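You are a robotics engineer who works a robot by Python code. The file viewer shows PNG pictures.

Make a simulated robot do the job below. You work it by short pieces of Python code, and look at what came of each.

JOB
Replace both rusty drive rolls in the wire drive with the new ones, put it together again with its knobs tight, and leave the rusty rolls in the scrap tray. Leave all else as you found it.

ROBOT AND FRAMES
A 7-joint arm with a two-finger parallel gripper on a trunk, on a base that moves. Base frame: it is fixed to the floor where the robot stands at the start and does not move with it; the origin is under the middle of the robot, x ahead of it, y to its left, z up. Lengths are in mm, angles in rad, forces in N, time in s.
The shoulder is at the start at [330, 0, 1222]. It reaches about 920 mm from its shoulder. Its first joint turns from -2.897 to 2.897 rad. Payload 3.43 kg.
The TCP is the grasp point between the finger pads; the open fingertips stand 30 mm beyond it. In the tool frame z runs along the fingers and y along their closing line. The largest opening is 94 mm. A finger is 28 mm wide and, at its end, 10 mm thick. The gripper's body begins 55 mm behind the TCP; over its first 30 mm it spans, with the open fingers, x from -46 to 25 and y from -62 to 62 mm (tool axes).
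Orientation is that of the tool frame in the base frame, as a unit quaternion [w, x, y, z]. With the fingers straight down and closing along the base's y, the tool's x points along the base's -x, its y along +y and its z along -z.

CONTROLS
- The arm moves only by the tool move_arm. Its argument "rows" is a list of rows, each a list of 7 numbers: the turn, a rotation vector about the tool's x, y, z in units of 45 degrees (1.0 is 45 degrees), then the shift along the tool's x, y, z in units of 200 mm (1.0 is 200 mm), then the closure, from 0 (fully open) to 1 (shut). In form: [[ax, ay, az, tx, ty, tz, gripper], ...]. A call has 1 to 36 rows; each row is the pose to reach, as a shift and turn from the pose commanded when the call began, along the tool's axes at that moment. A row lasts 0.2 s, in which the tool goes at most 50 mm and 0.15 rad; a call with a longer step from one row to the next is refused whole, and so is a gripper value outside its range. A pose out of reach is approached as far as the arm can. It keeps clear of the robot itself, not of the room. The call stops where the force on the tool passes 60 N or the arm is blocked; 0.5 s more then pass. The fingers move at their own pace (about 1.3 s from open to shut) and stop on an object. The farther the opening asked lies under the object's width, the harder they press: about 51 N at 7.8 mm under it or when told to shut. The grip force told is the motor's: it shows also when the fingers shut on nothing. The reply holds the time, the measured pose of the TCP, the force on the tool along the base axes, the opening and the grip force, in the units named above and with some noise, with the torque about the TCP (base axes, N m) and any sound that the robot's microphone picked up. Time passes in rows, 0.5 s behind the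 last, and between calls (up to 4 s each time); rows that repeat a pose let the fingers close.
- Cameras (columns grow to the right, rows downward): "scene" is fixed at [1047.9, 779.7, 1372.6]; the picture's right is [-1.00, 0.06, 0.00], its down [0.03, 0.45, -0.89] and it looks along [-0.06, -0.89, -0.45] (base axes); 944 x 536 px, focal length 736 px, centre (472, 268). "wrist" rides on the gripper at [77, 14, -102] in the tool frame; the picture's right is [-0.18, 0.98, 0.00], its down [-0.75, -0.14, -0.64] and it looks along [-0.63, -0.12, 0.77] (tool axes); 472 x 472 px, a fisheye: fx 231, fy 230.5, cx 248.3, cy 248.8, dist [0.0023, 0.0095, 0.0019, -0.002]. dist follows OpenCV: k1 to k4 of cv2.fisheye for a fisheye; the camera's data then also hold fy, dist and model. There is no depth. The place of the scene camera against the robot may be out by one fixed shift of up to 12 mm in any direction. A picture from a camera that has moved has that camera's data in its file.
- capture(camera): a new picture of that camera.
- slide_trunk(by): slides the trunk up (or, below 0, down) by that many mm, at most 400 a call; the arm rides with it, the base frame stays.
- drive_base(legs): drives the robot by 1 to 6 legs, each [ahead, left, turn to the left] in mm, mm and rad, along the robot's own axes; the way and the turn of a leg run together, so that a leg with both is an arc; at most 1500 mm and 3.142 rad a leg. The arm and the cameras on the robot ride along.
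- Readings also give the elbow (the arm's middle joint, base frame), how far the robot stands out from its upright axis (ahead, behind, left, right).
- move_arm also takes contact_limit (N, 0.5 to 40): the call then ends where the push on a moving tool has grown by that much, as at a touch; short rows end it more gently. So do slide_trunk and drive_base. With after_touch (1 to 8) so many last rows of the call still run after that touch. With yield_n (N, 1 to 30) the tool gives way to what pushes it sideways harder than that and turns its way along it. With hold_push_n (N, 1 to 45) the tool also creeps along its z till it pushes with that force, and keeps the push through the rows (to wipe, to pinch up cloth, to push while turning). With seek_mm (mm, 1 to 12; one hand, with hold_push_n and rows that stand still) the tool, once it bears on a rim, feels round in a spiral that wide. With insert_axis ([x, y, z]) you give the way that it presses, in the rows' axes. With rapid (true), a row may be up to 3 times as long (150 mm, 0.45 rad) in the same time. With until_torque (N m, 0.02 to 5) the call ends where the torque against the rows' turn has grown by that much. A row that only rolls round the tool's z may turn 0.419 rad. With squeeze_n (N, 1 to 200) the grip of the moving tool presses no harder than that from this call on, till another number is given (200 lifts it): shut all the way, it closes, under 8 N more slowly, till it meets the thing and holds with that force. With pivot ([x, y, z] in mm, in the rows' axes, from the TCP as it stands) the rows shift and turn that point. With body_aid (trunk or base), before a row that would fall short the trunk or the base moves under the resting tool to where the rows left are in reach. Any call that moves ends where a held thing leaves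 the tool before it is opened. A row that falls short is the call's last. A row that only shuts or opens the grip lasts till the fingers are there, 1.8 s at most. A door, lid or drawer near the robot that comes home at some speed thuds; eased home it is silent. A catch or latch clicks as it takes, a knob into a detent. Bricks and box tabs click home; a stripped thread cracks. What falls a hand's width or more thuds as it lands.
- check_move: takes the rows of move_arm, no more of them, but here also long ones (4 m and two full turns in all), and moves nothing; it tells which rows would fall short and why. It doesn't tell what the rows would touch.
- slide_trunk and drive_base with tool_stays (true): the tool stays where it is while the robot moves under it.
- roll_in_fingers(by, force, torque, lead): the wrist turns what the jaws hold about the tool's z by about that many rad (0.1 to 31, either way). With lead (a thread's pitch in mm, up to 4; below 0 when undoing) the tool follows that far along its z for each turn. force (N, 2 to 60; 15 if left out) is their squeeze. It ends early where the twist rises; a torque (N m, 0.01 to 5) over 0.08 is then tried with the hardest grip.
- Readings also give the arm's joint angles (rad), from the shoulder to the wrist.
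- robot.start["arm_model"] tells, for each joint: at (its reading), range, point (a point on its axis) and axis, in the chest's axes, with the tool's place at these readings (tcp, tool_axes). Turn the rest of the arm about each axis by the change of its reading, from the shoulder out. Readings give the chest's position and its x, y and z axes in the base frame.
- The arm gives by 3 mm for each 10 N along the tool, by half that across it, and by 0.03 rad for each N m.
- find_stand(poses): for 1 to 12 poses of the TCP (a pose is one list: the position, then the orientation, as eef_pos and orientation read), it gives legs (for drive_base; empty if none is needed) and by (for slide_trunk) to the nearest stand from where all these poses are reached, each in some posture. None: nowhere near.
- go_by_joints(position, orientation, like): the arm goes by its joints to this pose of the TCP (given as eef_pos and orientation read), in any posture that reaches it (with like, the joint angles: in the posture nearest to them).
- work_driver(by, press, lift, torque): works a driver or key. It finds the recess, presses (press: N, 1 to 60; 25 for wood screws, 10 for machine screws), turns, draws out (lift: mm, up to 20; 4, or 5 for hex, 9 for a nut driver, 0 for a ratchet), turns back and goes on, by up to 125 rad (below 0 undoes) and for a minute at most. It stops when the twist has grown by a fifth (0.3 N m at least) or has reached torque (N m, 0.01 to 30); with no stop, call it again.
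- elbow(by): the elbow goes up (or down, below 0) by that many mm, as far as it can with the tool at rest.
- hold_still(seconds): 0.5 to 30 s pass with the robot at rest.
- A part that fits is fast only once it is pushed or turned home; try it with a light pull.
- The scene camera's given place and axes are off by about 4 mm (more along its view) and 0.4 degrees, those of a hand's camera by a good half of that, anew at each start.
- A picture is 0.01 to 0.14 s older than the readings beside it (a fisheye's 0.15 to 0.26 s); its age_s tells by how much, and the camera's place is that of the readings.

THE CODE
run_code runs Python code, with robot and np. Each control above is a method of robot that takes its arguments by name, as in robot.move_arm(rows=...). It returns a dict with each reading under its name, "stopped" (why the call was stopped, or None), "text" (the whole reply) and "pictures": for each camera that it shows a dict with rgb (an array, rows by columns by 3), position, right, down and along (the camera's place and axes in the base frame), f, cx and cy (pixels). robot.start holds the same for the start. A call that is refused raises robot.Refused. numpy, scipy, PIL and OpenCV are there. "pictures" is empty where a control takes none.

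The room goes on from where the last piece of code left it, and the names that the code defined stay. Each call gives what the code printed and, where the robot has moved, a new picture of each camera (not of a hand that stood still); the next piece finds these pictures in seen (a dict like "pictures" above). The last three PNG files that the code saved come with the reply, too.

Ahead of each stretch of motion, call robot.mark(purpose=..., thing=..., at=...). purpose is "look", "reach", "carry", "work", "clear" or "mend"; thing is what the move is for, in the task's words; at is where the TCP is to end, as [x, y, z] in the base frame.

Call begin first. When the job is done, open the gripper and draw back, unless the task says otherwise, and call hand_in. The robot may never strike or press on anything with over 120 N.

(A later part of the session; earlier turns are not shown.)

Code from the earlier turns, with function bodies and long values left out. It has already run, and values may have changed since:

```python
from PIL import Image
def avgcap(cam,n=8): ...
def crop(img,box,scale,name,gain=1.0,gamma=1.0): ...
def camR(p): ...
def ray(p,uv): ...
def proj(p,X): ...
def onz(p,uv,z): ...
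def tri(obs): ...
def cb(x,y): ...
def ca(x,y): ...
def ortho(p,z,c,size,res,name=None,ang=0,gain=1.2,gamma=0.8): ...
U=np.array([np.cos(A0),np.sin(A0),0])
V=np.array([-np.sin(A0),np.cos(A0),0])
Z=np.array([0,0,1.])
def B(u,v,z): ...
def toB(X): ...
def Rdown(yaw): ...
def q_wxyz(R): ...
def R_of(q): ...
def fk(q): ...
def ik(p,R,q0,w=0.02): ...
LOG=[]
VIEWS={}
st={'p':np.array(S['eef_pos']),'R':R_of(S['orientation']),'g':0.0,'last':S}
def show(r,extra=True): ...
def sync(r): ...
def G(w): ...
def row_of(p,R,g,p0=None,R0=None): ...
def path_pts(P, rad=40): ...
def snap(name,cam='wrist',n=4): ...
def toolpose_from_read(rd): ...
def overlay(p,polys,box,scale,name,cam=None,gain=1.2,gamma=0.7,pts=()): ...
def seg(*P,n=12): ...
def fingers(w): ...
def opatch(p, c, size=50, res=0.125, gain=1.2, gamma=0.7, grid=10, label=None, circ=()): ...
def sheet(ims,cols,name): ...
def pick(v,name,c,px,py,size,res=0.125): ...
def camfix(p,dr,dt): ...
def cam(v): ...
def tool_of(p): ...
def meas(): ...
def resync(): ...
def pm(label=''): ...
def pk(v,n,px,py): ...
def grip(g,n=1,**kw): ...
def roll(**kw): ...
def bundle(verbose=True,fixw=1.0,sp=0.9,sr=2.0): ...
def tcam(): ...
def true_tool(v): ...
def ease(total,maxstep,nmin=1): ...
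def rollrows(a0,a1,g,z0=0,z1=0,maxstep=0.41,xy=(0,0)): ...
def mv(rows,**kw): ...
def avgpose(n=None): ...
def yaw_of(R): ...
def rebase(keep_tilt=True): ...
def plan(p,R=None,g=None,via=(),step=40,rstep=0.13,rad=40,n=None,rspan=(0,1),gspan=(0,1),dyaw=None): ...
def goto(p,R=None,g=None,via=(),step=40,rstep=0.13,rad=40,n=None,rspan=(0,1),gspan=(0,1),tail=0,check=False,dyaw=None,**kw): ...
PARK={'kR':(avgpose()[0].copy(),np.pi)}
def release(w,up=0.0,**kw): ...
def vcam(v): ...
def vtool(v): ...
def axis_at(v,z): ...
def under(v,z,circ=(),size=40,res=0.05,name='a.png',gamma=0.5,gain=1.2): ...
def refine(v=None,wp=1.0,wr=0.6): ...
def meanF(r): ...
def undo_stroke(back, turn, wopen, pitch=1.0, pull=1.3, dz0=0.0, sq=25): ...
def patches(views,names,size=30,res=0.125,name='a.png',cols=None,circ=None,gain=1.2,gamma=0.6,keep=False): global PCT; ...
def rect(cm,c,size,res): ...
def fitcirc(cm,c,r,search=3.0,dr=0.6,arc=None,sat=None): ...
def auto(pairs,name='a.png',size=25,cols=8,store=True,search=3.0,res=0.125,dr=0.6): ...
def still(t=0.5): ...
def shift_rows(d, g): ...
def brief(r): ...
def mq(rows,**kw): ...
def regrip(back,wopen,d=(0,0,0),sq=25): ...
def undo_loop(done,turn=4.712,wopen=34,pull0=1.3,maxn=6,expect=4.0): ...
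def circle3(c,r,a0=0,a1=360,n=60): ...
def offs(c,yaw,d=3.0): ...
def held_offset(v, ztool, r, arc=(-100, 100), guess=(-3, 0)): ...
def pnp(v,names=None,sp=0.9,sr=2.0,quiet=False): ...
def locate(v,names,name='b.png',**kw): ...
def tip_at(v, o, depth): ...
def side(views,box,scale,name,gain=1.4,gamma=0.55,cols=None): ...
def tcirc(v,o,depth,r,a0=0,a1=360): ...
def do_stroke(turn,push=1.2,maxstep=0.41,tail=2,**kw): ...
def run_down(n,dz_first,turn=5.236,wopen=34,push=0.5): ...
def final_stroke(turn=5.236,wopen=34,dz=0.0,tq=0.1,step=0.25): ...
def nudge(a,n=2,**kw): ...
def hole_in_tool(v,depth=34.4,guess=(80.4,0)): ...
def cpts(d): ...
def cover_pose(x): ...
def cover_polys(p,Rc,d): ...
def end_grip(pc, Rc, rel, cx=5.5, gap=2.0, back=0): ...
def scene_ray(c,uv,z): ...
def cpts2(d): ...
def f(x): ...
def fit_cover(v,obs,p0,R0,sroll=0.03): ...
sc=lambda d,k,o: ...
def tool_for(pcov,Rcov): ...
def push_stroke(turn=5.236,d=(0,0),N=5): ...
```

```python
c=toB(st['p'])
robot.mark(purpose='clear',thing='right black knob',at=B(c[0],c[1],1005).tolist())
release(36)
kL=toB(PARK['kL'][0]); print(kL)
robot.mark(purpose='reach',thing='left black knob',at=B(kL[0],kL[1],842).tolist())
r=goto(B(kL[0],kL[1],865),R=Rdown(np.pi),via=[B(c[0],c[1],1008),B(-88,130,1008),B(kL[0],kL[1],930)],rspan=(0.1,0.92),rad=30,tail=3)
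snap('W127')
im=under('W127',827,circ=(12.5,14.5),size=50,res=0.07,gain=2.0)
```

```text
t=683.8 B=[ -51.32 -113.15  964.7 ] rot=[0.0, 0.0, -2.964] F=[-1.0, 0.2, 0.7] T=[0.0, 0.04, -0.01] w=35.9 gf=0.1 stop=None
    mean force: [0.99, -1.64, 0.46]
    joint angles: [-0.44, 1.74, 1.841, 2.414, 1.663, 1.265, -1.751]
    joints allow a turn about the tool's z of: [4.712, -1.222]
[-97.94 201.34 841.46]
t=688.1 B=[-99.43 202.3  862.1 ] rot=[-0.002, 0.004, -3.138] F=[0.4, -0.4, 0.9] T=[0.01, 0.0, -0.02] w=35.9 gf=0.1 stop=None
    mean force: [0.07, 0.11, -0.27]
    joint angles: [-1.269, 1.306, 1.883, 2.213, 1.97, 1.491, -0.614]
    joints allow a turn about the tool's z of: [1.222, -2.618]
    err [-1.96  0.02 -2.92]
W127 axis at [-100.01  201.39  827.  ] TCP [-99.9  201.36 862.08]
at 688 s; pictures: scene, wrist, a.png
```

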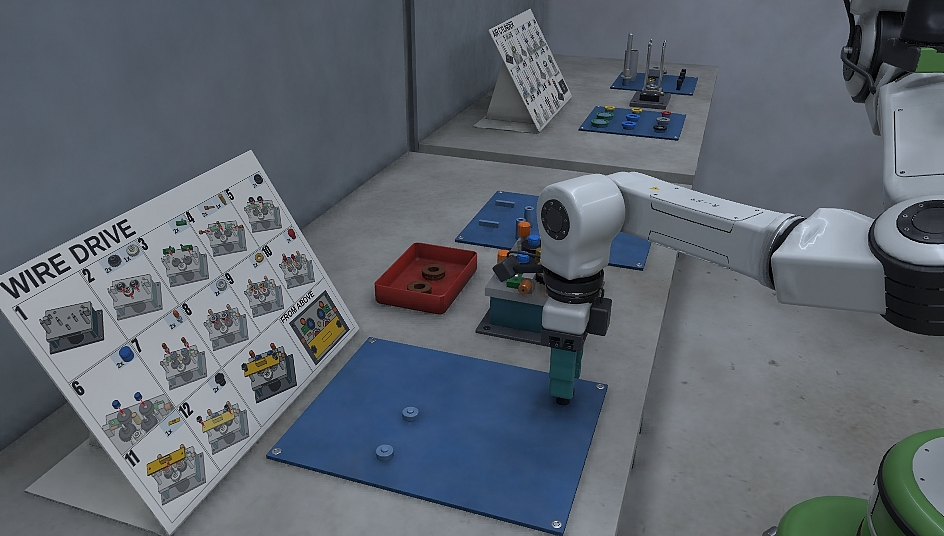

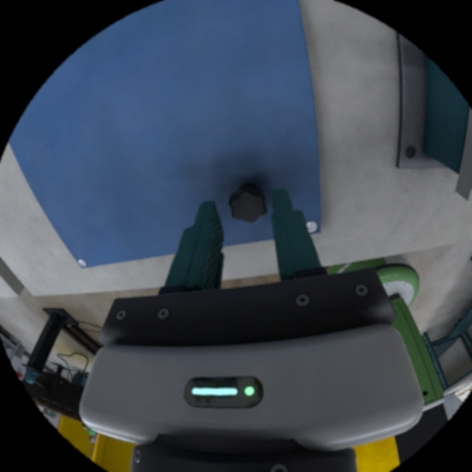

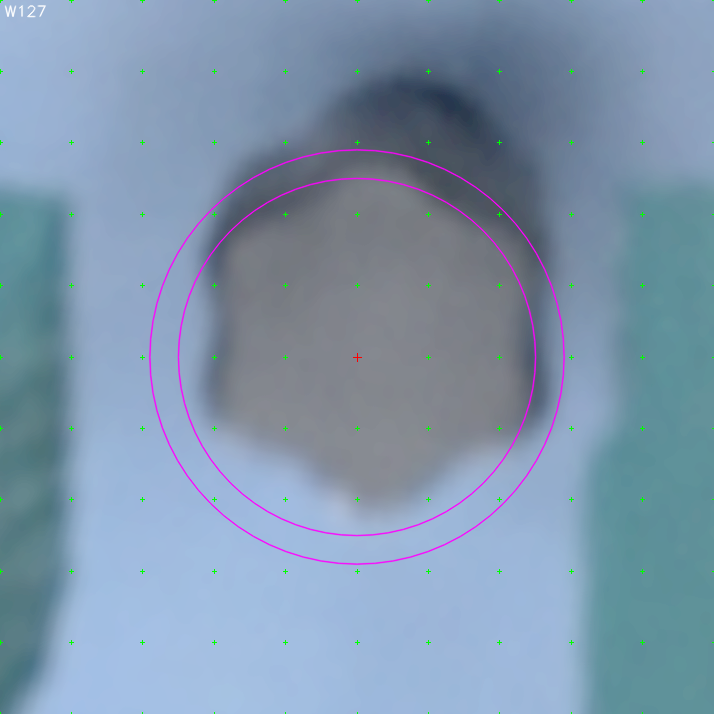

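```python
tgt=st['p']+0.8*U-1.0*V-20.8*Z
r=goto(tgt,step=10,tail=2)
snap('W128')
im=under('W128',827,circ=(12.5,14.5),size=50,res=0.07,gain=2.0)
```

```text
t=689.1 B=[-99.1  200.49 843.  ] rot=[-0.002, 0.004, -3.138] F=[0.1, -0.8, 0.0] T=[0.0, -0.03, 0.0] w=35.9 gf=0.1 stop=None
    mean force: [0.03, 0.13, -0.03]
    joint angles: [-1.262, 1.279, 1.923, 2.185, 2.012, 1.466, -0.609]
    joints allow a turn about the tool's z of: [1.396, -2.618]
    err [-2.08  0.12 -1.24]
W128 axis at [-99.26 200.46 827.  ] TCP [-99.21 200.46 842.96]
at 689 s; pictures: scene, wrist, a.png
```

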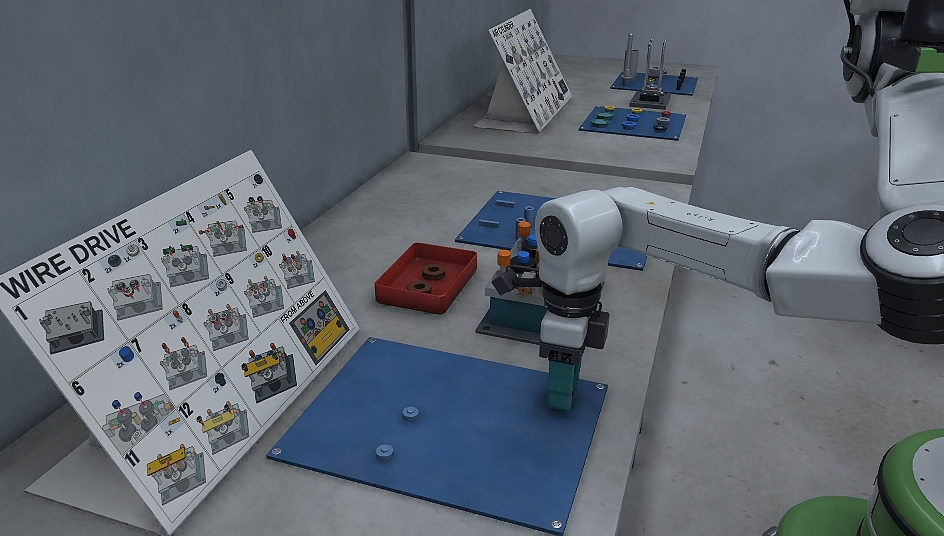

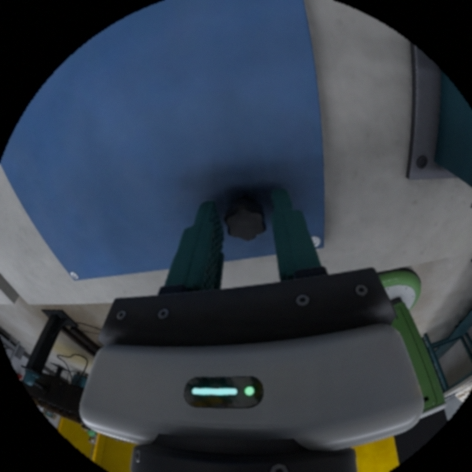

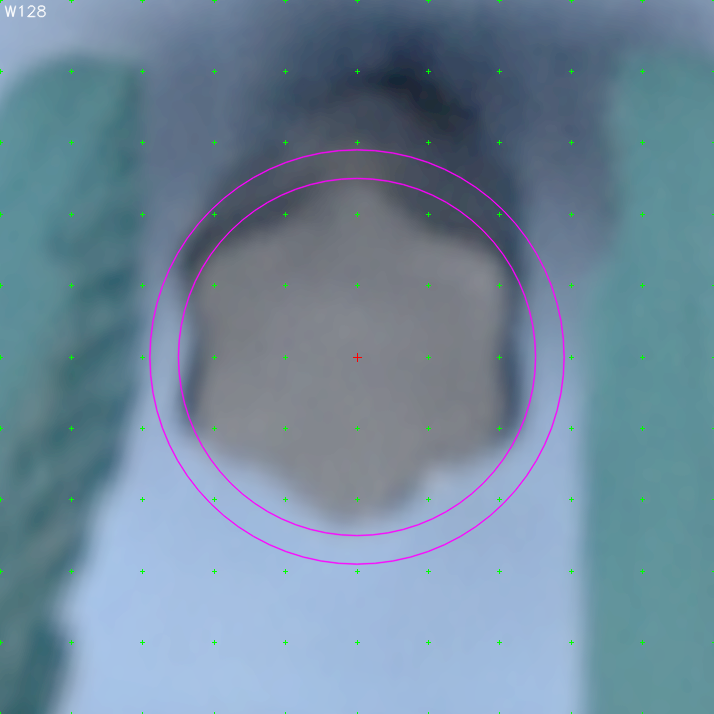

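```python
r=grip(1.0,1,squeeze_n=35)
assert 23<r['gripper_width']<27
snap('W129')
im=under('W129',827,circ=(12.5,14.5),size=50,res=0.08,gain=2.0,name=None)
refine('W129',wp=0.6,wr=0.5)
c=toB(st['p'])
robot.mark(purpose='carry',thing='left black knob',at=B(-52.6,43.9,968).tolist())
r=goto(B(-52.6,43.9,985.5),via=[B(c[0],c[1],930),B(-76,122,1006),B(-52.6,43.9,1006)],dyaw=4.62-yaw_of(st['R'])%(2*np.pi),rspan=(0.05,0.92),rad=25,step=26,tail=3)
snap('W130',n=6)
Image.fromarray(im).save('a.png')
side(['W129','W130'],(190,160,300,260),5,'b.png',gain=1.6)
```

```text
t=690.7 B=[-99.21 200.23 843.3 ] rot=[-0.002, 0.004, -3.138] F=[-0.3, -0.1, -0.8] T=[-0.01, 0.01, -0.02] w=25.0 gf=27.1 stop=None
    mean force: [0.17, 0.07, -0.04]
    joint angles: [-1.262, 1.279, 1.923, 2.185, 2.011, 1.468, -0.609]
    joints allow a turn about the tool's z of: [1.396, -2.618]
W129 axis at [-99.36 200.17 827.  ] TCP [-99.32 200.17 843.25]
t=694.6 B=[-50.95  45.14 986.7 ] rot=[0.001, -0.005, -1.659] F=[0.5, 0.0, 0.5] T=[0.01, -0.03, 0.01] w=25.0 gf=26.2 stop=None
    mean force: [0.11, -0.2, 0.05]
    joint angles: [-0.895, 1.447, 1.606, 2.403, 1.684, 1.637, -2.594]
    joints allow a turn about the tool's z of: [0.698, -0.349]
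    err [1.59 1.35 1.07]
at 695 s; pictures: scene, wrist, a.png, b.png
```

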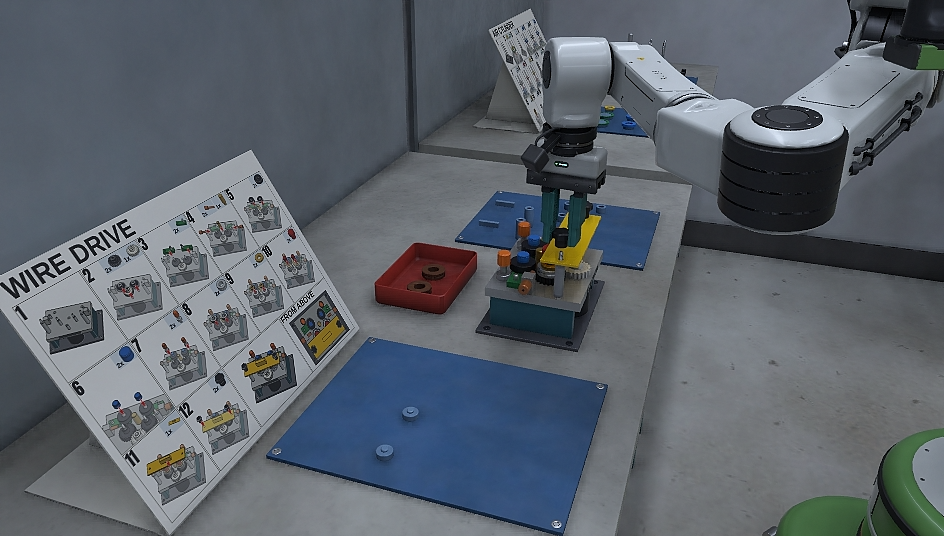

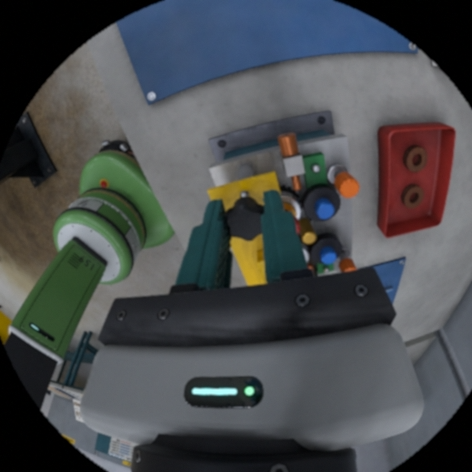

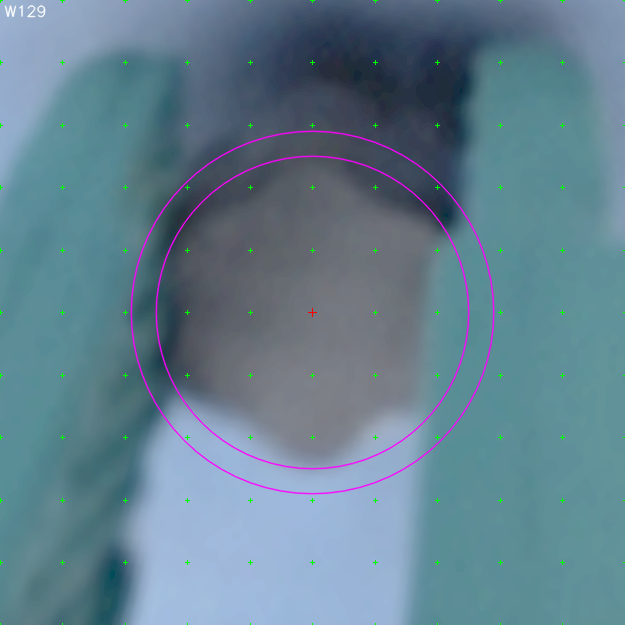

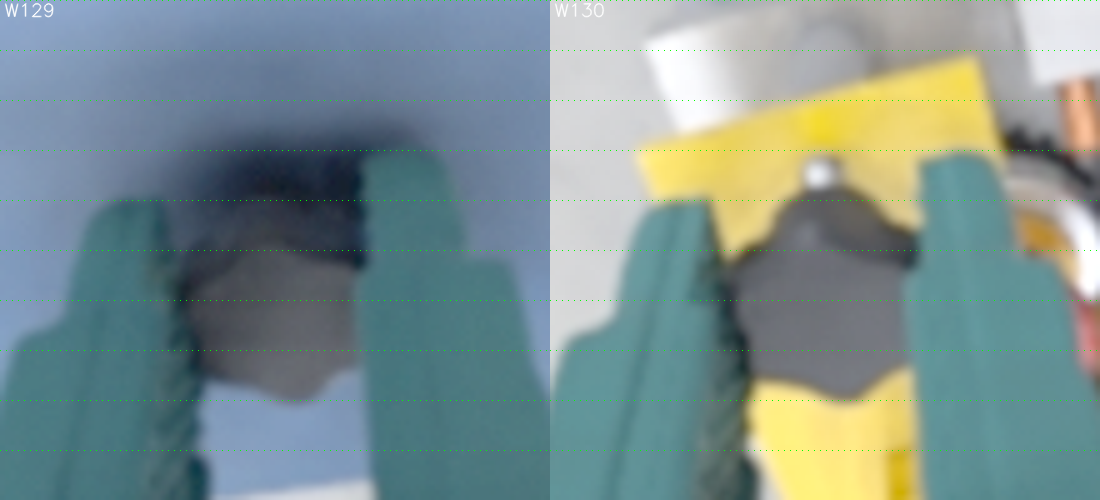

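```python
tp,R=locate('W130','blL blR orL n1',name='b.png')
cm=vcam('W130'); o=(0.2,-0.2)
print('hole',fitcirc(cm,(-52.6,43.9,926.7),3.3,arc=(0,180),search=2,dr=0.2))
print('tip',tip_at('W130',o,37.7))
polys=[tcirc('W130',o,16.1,12.8),tcirc('W130',o,37.7,8),circle3((-52.6,43.9,926.7),3.3),circle3((-52.6,43.9,939),2)]
overlay(VIEWS['W130'],polys,(210,175,280,250),11,'a.png',cam=cm,gain=1.3)
rows=[[0,0,0,0,0,19/200,1.0]]+[x[:5]+[19/200,1.0] for x in rollrows(0,5.236,1.0)]
print(robot.check_move(rows=rows)['text'])
for l in LOG:
    p=toB(l['eef_pos'])
    if abs(p[0]+52.6)<4 and abs(p[1]-44)<4 and l['clock']<300: print(l['clock'],l['joint angles'],l['elbow'],l['torque'],p)
```

```text
W130 TCP [-51.36  44.23 986.18] [0.0019, -0.005, -1.658] res {'blL': 0.1, 'blR': 0.3, 'orL': 0.2, 'n1': 0.0}
hole (array([-52.34,  44.11, 926.7 ]), np.float64(3.2435406130805333), np.float64(2.58131646242935))
tip [-51.36  44.43 948.48]
every row is in reach
119.1 [-0.904, 1.449, 1.672, 2.403, 1.728, 1.595, 0.981] [745.3, 205.9, 1170.4] [-0.01, -0.03, 0.01] [-55.65  45.23 965.8 ]
120.3 [-0.89, 1.447, 1.677, 2.393, 1.733, 1.593, 0.984] [746.9, 200.4, 1167.6] [0.0, -0.01, -0.02] [-51.04  43.26 963.3 ]
194.4 [-0.881, 1.04, 1.45, 2.389, 1.874, 2.012, -2.571] [721.5, 161.4, 1037.3] [0.03, 0.03, 0.0] [-51.63  45.72 965.  ]
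196.6 [-0.895, 1.436, 1.658, 2.393, 1.726, 1.614, -2.667] [746.4, 199.1, 1162.7] [0.01, -0.02, 0.03] [-52.13  45.62 967.2 ]
201.1 [-0.897, 1.457, 1.681, 2.395, 1.728, 1.576, 2.564] [745.8, 203.1, 1176.0] [0.01, -0.01, -0.02] [-52.07  45.21 966.6 ]
204.6 [-0.901, 1.363, 1.632, 2.393, 1.758, 1.681, -2.662] [742.5, 200.4, 1142.2] [0.01, -0.03, -0.01] [-52.68  44.09 966.4 ]
209.8 [-0.897, 1.456, 1.672, 2.396, 1.723, 1.585, 2.564] [746.1, 201.9, 1174.7] [0.0, -0.01, 0.0] [-53.08  44.25 966.5 ]
213.4 [-0.901, 1.377, 1.623, 2.405, 1.749, 1.681, -2.67] [739.3, 200.1, 1145.6] [-0.05, -0.07, -0.04] [-53.89  44.13 971.8 ]
at 695 s; pictures: scene, wrist, b.png, a.png
```

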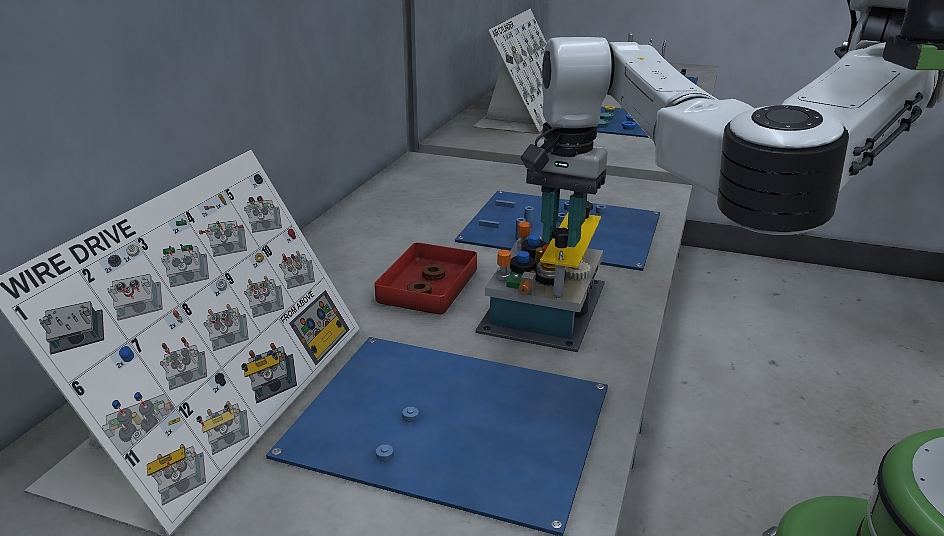

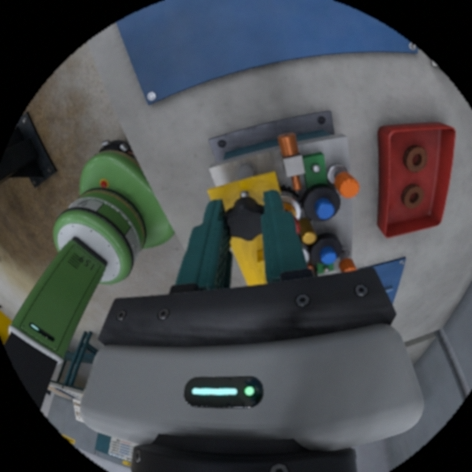

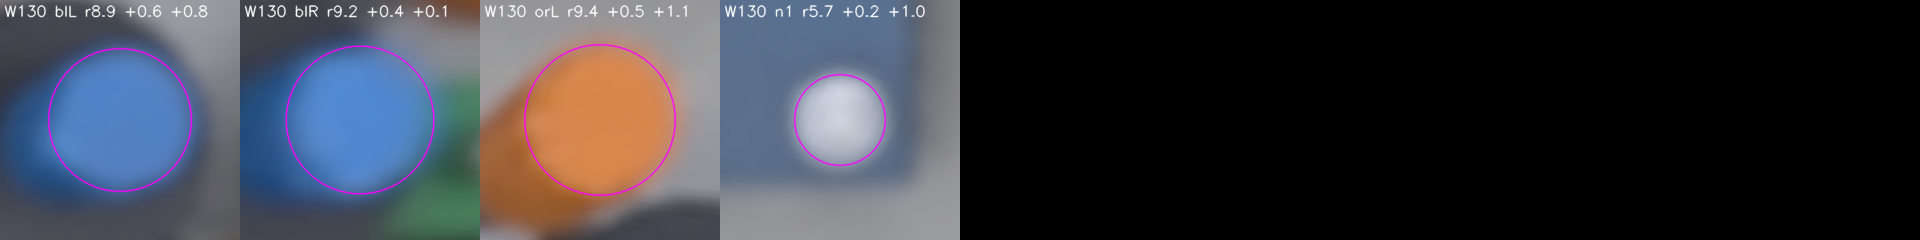

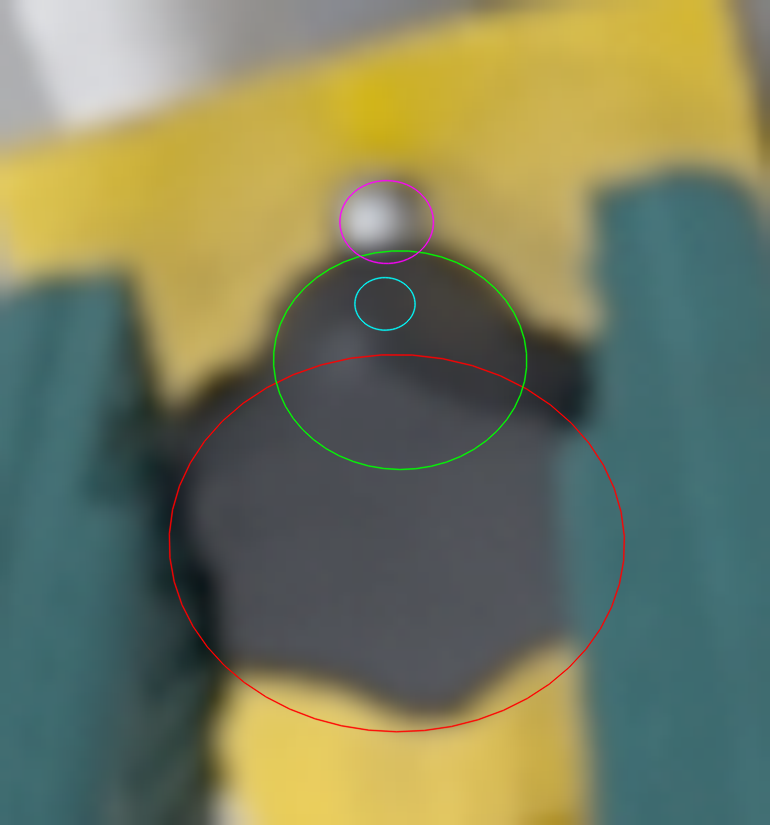

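```python
p0=st['p'].copy(); d=-0.9*U-0.5*V
r=goto(p0+d-21*Z,via=[p0+d-4*Z],rad=2,step=3,contact_limit=3.5)
snap('W131')
side(['W130','W131'],(190,160,300,260),5,'a.png',gain=1.4)
tp,R=locate('W131','blL blR orL n1',name='b.png'); print('tip',tip_at('W131',(0.2,-0.2),37.7))
```

```text
t=696.4 B=[-53.64  44.56 977.4 ] rot=[0.001, -0.005, -1.659] F=[1.2, -0.9, 0.3] T=[0.04, -0.07, -0.01] w=25.0 gf=26.3 stop=stopped in row 6: the force on the tool changed by as much as was asked; the commanded pose now lies on the row's line, as far along as the tool got
    joint angles: [-0.899, 1.435, 1.634, 2.407, 1.714, 1.628, -2.595]
    joints allow a turn about the tool's z of: [0.873, -0.349]
    stopped in row 6: the force on the tool changed by as much as was asked; the commanded pose now lies on the row's line, as far along as the tool got
    err [-0.52  0.22 12.83]
W131 TCP [-53.56  43.45 976.71] [0.0034, -0.0057, -1.6587] res {'blL': 0.1, 'blR': 0.5, 'orL': 0.2, 'n1': 0.1}
tip [-53.52  43.69 939.01]
at 696 s; pictures: scene, wrist, a.png, b.png
```

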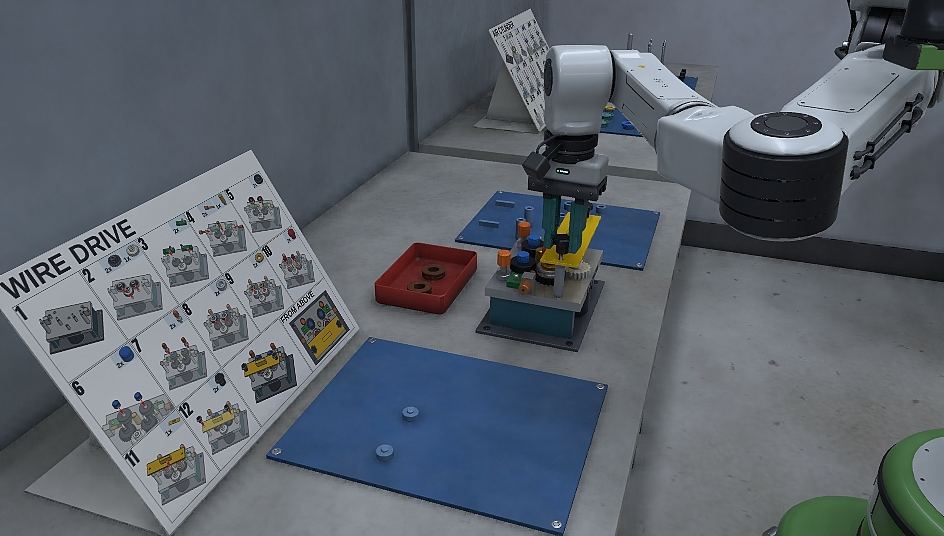

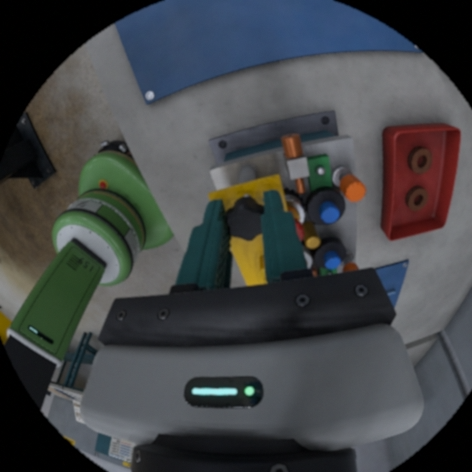

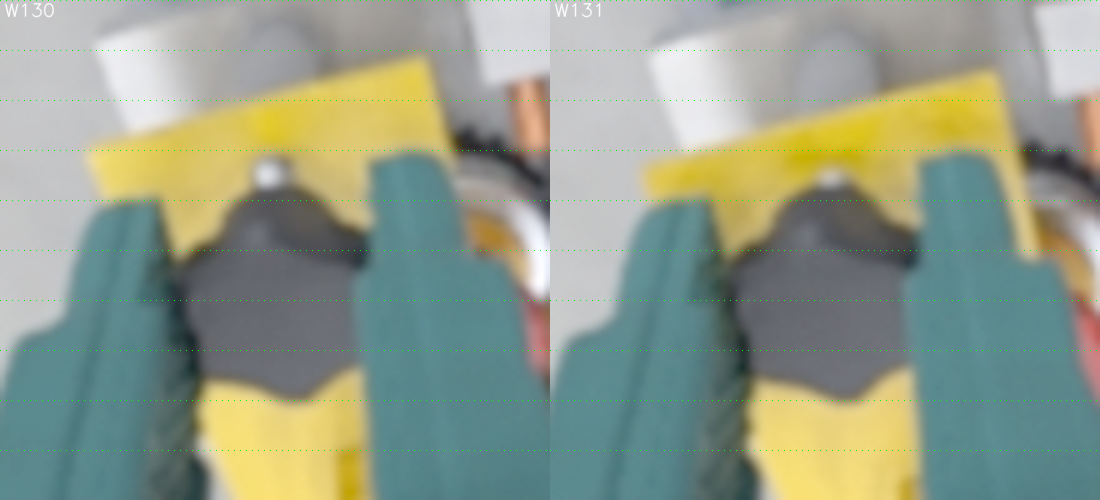

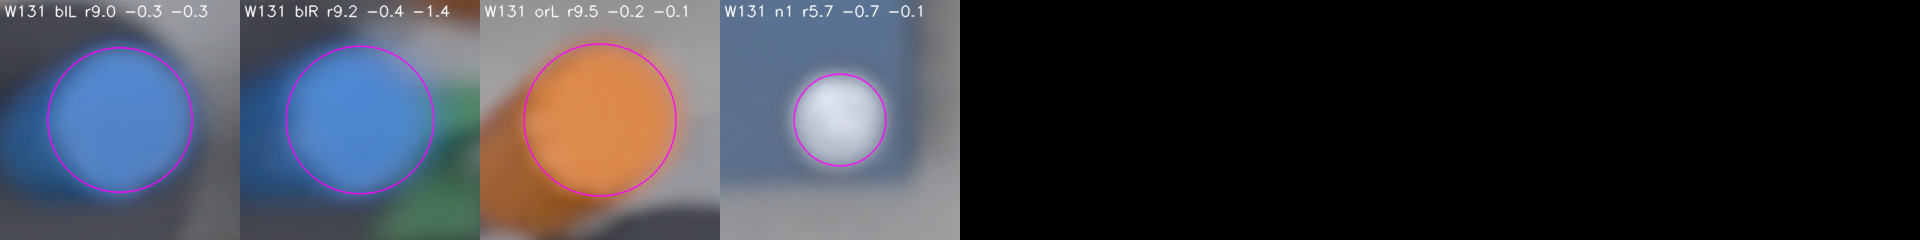

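```python
robot.mark(purpose='work',thing='left black knob (screw on)',at=B(-52.6,43.9,964.5).tolist())
r=push_stroke(d=(0.7,0.1))
snap('W132')
side(['W131','W132'],(190,160,300,260),5,'a.png',gain=1.4)
```

```text
t=700.5 B=[-51.62  44.65 968.8 ] F(uvz)=[2.63 0.23 4.43] T=[0.01, 0.06, 0.06] w=25.0 q6=1.546 q7=2.649 elbow z=1184.4 stop=None
at 701 s; pictures: scene, wrist, a.png
```

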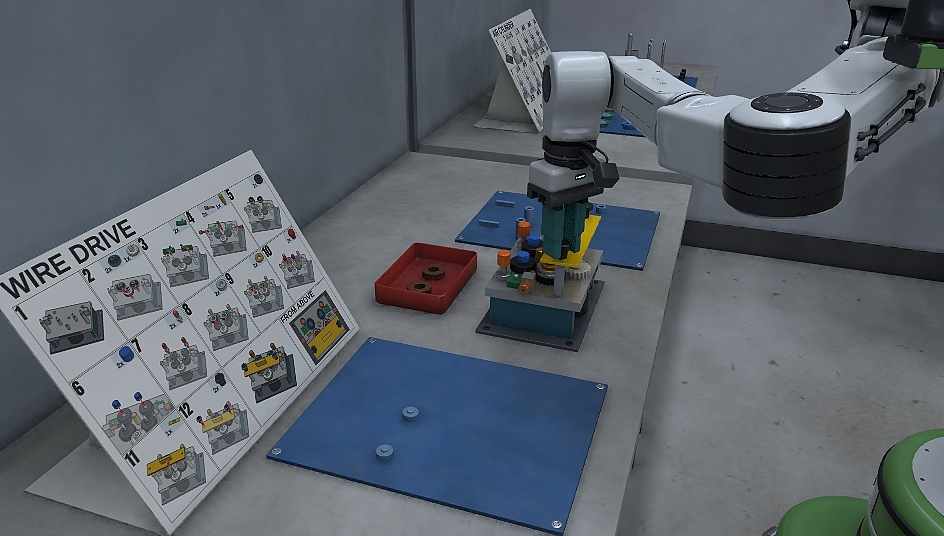

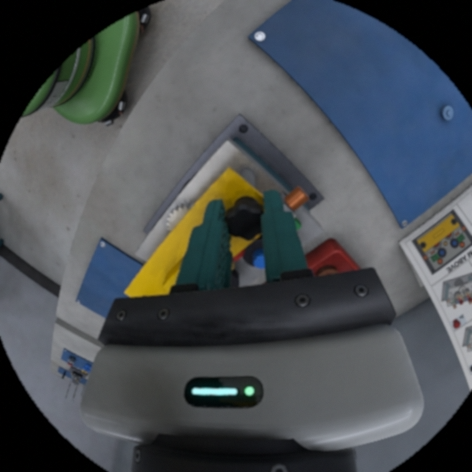

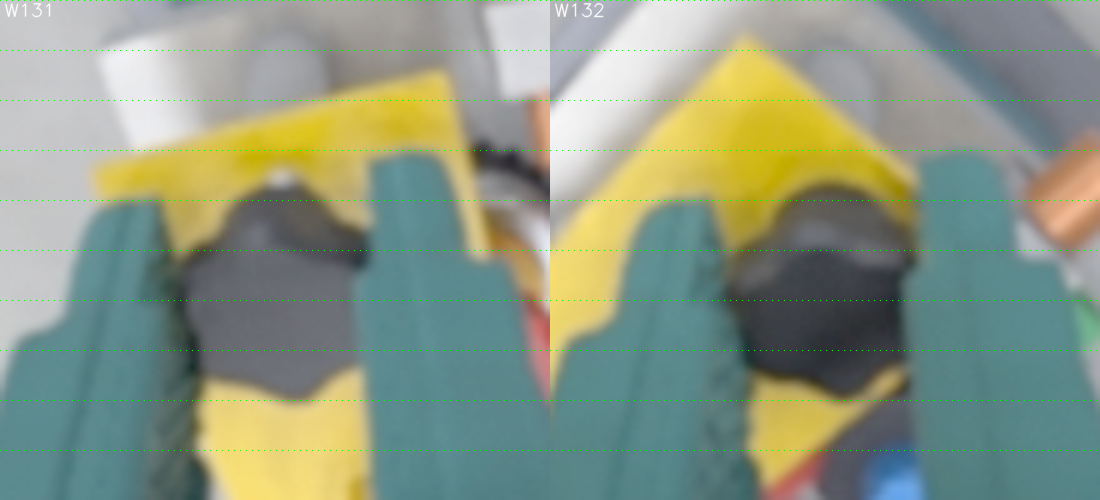

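```python
r=mq([shift_rows((0.25,0.0,3.0),1.0)]*2); brief(r)
if meanF(r)[2]<-2.5:
    r=run_down(3,-1.8,wopen=36)
    snap('W133')
    side(['W132','W133'],(190,160,300,260),5,'a.png',gain=1.4)
```

```text
t=701.1 B=[-51.62  44.65 968.9 ] F(uvz)=[ 3.03 -0.25 -3.9 ] T=[-0.04, -0.05, 0.0] w=25.0 q6=1.587 q7=2.653 elbow z=1173.1 stop=None
  t=709.5 B=[-52.55  44.8  966.9 ] F(uvz)=[-1.17  0.75  0.94] T=[0.05, -0.05, 0.01] w=24.9 q6=1.555 q7=2.644 elbow z=1178.3 stop=None
  t=718.4 B=[-51.72  43.08 966.6 ] F(uvz)=[ 2.65 -0.24  1.52] T=[0.05, -0.02, 0.02] w=24.9 q6=1.55 q7=2.642 elbow z=1184.7 stop=None
  t=727.3 B=[-51.08  44.65 965.8 ] F(uvz)=[2.54 0.41 1.17] T=[0.03, 0.0, -0.04] w=25.1 q6=1.574 q7=2.651 elbow z=1176.5 stop=None
at 727 s; pictures: scene, wrist, a.png
```

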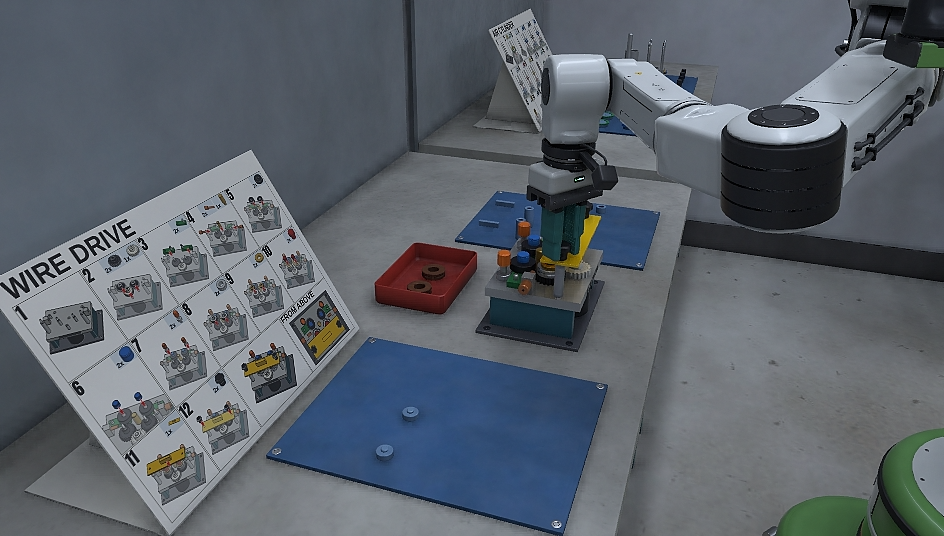

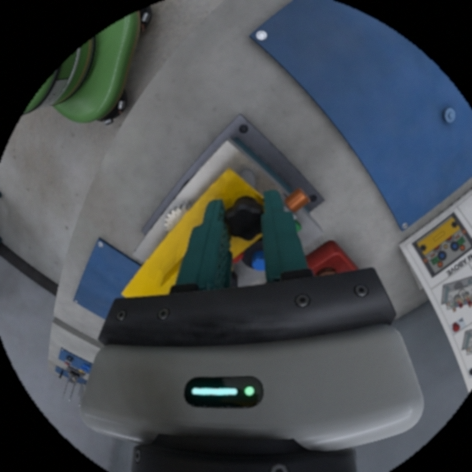

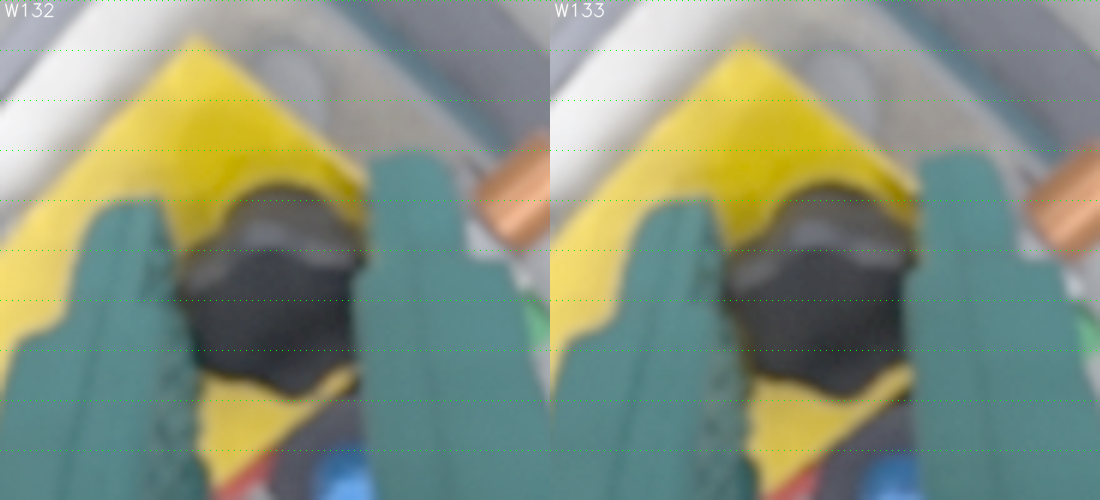

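```python
r=final_stroke(tq=0.2,step=0.3,wopen=36,dz=0.3)
snap('W134')
```

```text
t=736.6 B=[-49.78  44.66 964.8 ] F(uvz)=[-0.03  3.45  0.2 ] T=[-0.01, 0.04, 0.03] w=24.6 q6=1.545 q7=2.646 elbow z=1184.0 stop=None
turned 5.22
at 737 s; pictures: scene, wrist
```

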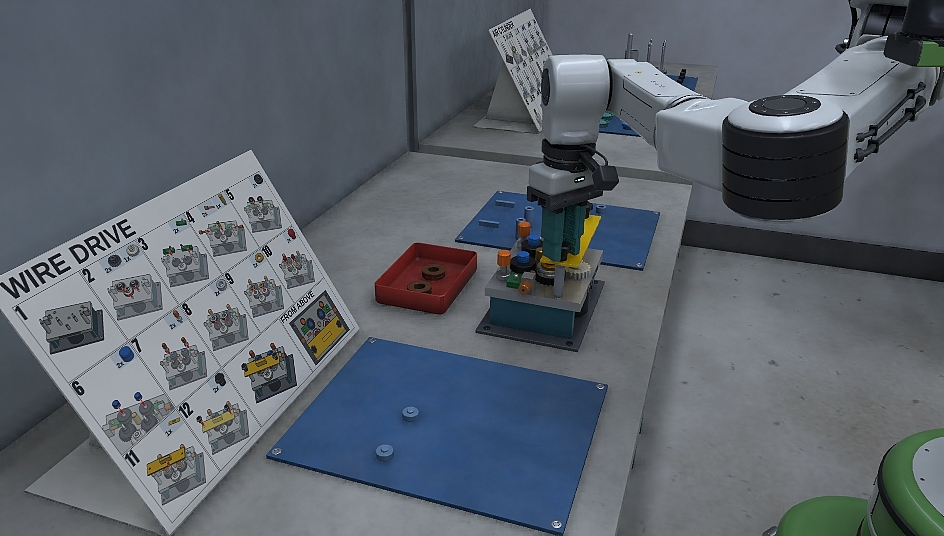

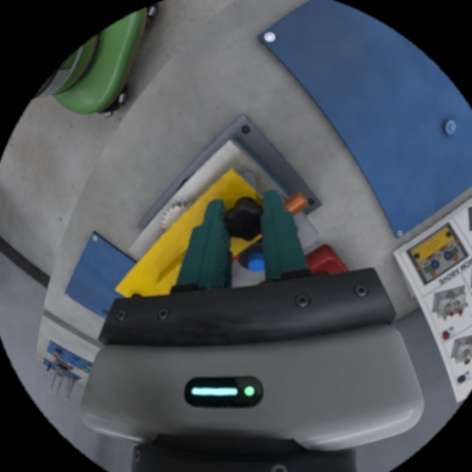

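```python
r=final_stroke(turn=np.pi,tq=0.2,step=0.18,wopen=36,dz=0.5)
snap('W135')
```

```text
t=742.2 B=[-51.66  42.68 965.7 ] F(uvz)=[-1.32 -0.22  1.3 ] T=[-0.06, 0.21, -0.15] w=24.6 q6=1.658 q7=0.103 elbow z=1149.5 stop=stopped in row 5: the torque grew by the amount asked; the commanded pose is now the measured one
turned 0.583
at 742 s; pictures: scene, wrist
```

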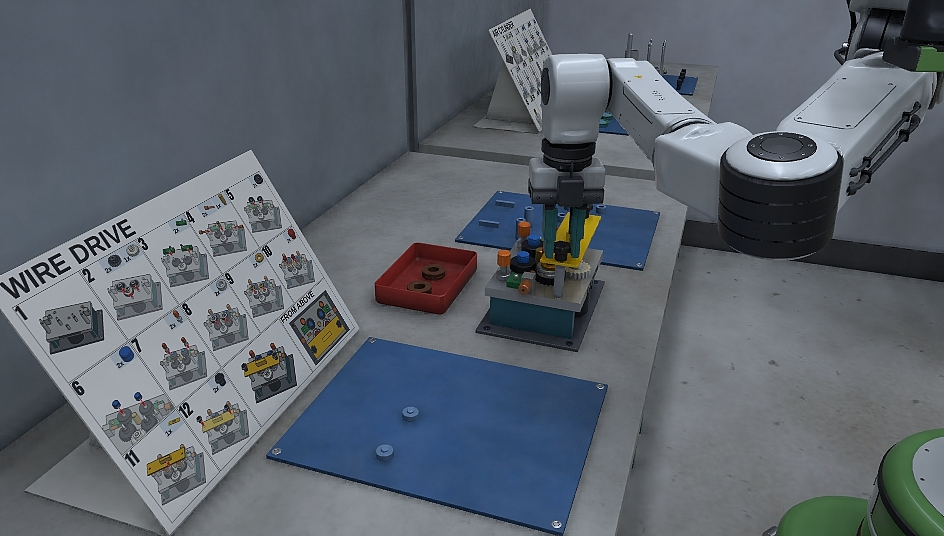

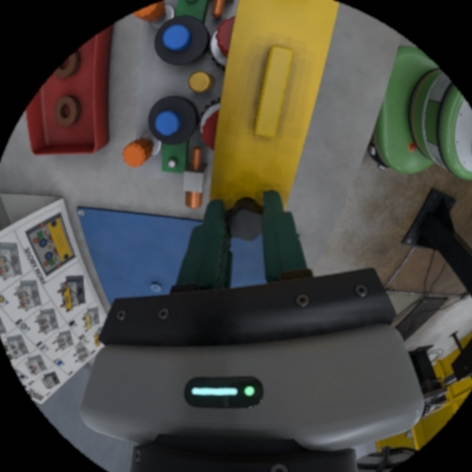

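```python
r=nudge(0.3,3)
```

```text
t=743.1 B=[-51.75  42.64 965.7 ] F(uvz)=[-3.39  1.62  0.9 ] T=[-0.07, -0.01, 0.44] w=24.6 q6=1.635 q7=0.377 elbow z=1155.4 stop=None
   turned 0.277
at 743 s; pictures: scene, wrist
```

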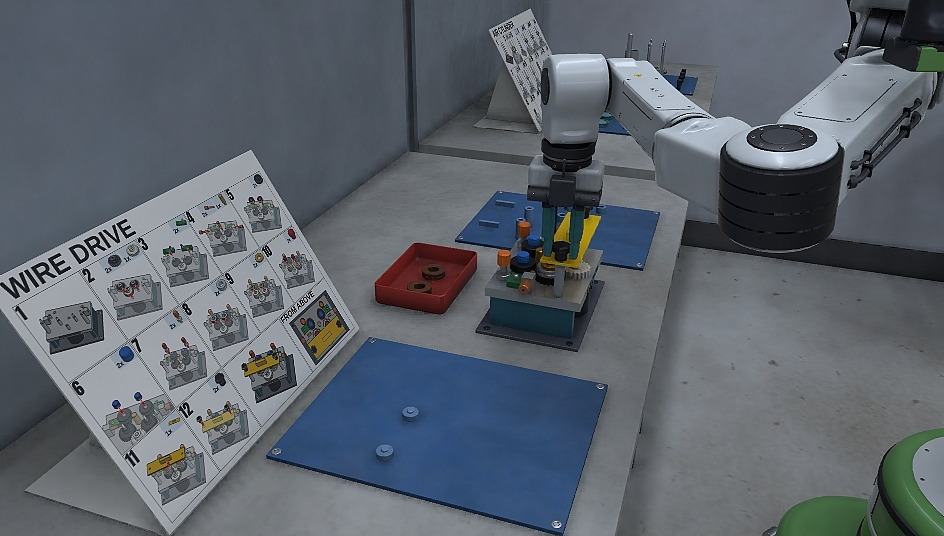

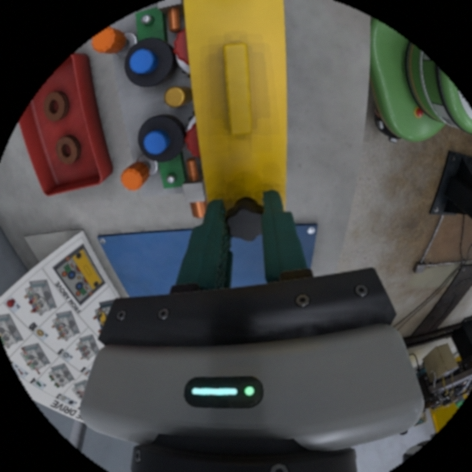

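```python
for l in LOG:
    if l['clock']<222:
        known=('clock','eef_pos','orientation','ft_force','torque','gripper_width','finger_force','elbow','trunk','robot x','stands','chest','joint','mean')
        ex=[x for x in l['text'].split('\n') if not x.startswith(known)]
        print(l['clock'],toB(l['eef_pos']),l['torque'],l['gripper_width'],l['finger_force'],l['joint angles'][6],[e[:170] for e in ex])
```

```text
4.6 [ -52.58 -121.05 1029.8 ] [-0.03, -0.04, 0.03] 57.2 0.1 1.576 []
5.9 [ -48.93 -115.51  962.7 ] [0.03, 0.03, -0.02] 35.8 0.1 1.604 []
31.4 [ -50.78 -114.98  961.5 ] [0.0, 0.02, -0.02] 39.0 0.0 -1.539 ['fingers rolled: -6.283', 'strokes: 3']
35.1 [ -50.93 -115.92  963.4 ] [-0.03, -0.03, -0.03] 24.9 33.1 2.618 []
38.3 [ -51.62 -115.55  964.5 ] [-0.17, 0.09, 0.02] 24.9 32.3 -2.059 []
107.1 [ -51.63 -116.32  972.2 ] [0.03, -0.05, 0.01] 25.0 22.6 -2.784 ['fingers rolled: -16.406', 'strokes: 6', 'stopped: it has come off its thread and is still held']
108.1 [ -52.61 -116.29 1002.  ] [-0.02, 0.01, -0.01] 25.0 22.5 -2.784 []
111.2 [ -98.65 -261.81  848.6 ] [-0.04, -0.05, -0.03] 25.0 22.1 -1.918 []
112.4 [ -99.79 -263.48  843.  ] [0.04, -0.01, 0.01] 25.0 22.0 -1.92 ["stopped in row 3: the force on the tool changed by as much as was asked; the commanded pose now lies on the row's line, as far along as the tool got"]
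113.0 [ -99.79 -263.48  843.  ] [0.06, 0.05, 0.0] 25.0 21.6 -1.92 []
113.9 [-100.08 -262.52  842.2 ] [-0.02, 0.0, -0.02] 38.4 0.2 -1.923 []
119.1 [-55.65  45.23 965.8 ] [-0.01, -0.03, 0.01] 38.4 0.0 0.981 []
120.3 [-51.04  43.26 963.3 ] [0.0, -0.01, -0.02] 33.2 0.1 0.984 []
194.4 [-51.63  45.72 965.  ] [0.03, 0.03, 0.0] 38.8 0.0 -2.571 ['fingers rolled: -16.232', 'strokes: 6']
196.6 [-52.13  45.62 967.2 ] [0.01, -0.02, 0.03] 35.0 0.0 -2.667 []
201.1 [-52.07  45.21 966.6 ] [0.01, -0.01, -0.02] 25.2 21.8 2.564 []
204.6 [-52.68  44.09 966.4 ] [0.01, -0.03, -0.01] 25.2 21.1 -2.662 []
209.8 [-53.08  44.25 966.5 ] [0.0, -0.01, 0.0] 25.3 24.7 2.564 []
213.4 [-53.89  44.13 971.8 ] [-0.05, -0.07, -0.04] 25.2 24.2 -2.67 []
217.0 [-97.87 200.9  847.1 ] [0.01, 0.02, 0.02] 25.2 24.1 -0.611 []
218.5 [-96.94 202.58 841.4 ] [0.01, 0.0, 0.01] 25.2 24.1 -0.611 ["stopped in row 5: the force on the tool changed by as much as was asked; the commanded pose now lies on the row's line, as far along as the tool got"]
219.5 [-99.07 201.7  840.2 ] [0.01, 0.04, -0.02] 36.1 0.0 -0.611 []
at 743 s; pictures: none, as the robot has not moved
```

```python
c=toB(st['p'])
end=B(-40,60,1110)
robot.mark(purpose='clear',thing='left black knob',at=end.tolist())
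release(40)
r=goto(end,g=0.0,gspan=(0.25,0.26),via=[B(c[0],c[1],1030)],rad=30,step=30,tail=3)
snap('W136',n=6); snap('P136','scene',n=8)
print([k for k in VIEWS if k.startswith('P')][:5])
a=overlay(VIEWS['P0'],[],(465,190,625,360),5,None); b=overlay(VIEWS['P136'],[],(465,190,625,360),5,None)
sheet([a,b],2,'a.png')
a=overlay(VIEWS['P0'],[],(0,130,700,536),1.3,None); b=overlay(VIEWS['P136'],[],(0,130,700,536),1.3,None)
sheet([a,b],1,'b.png')
overlay(VIEWS['W136'],[],(40,0,400,300),3.4,'c.png',cam=vcam('W136'))
```

```text
t=743.8 B=[-51.17  43.32 966.  ] rot=[0.001, 0.004, 1.646] F=[0.4, -0.2, 0.2] T=[0.01, 0.01, -0.01] w=40.1 gf=0.1 stop=None
    mean force: [-0.64, 0.93, 0.04]
    joint angles: [-0.894, 1.41, 1.648, 2.391, 1.733, 1.634, 0.393]
    joints allow a turn about the tool's z of: [1.396, -3.491]
t=745.9 B=[ -41.26   61.87 1109.3 ] rot=[-0.008, 0.004, 1.644] F=[-0.3, -0.2, -0.1] T=[-0.01, 0.04, 0.01] w=93.9 gf=0.1 stop=None
    mean force: [-0.56, 0.43, 0.29]
    joint angles: [-0.838, 1.466, 1.187, 2.318, 1.382, 1.918, 0.4]
    joints allow a turn about the tool's z of: [2.618, 0.0]
    err [-1.6   1.56 -0.02]
['P2', 'P0', 'P3', 'P5', 'P7']
at 746 s; pictures: scene, wrist, a.png, b.png, c.png
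```

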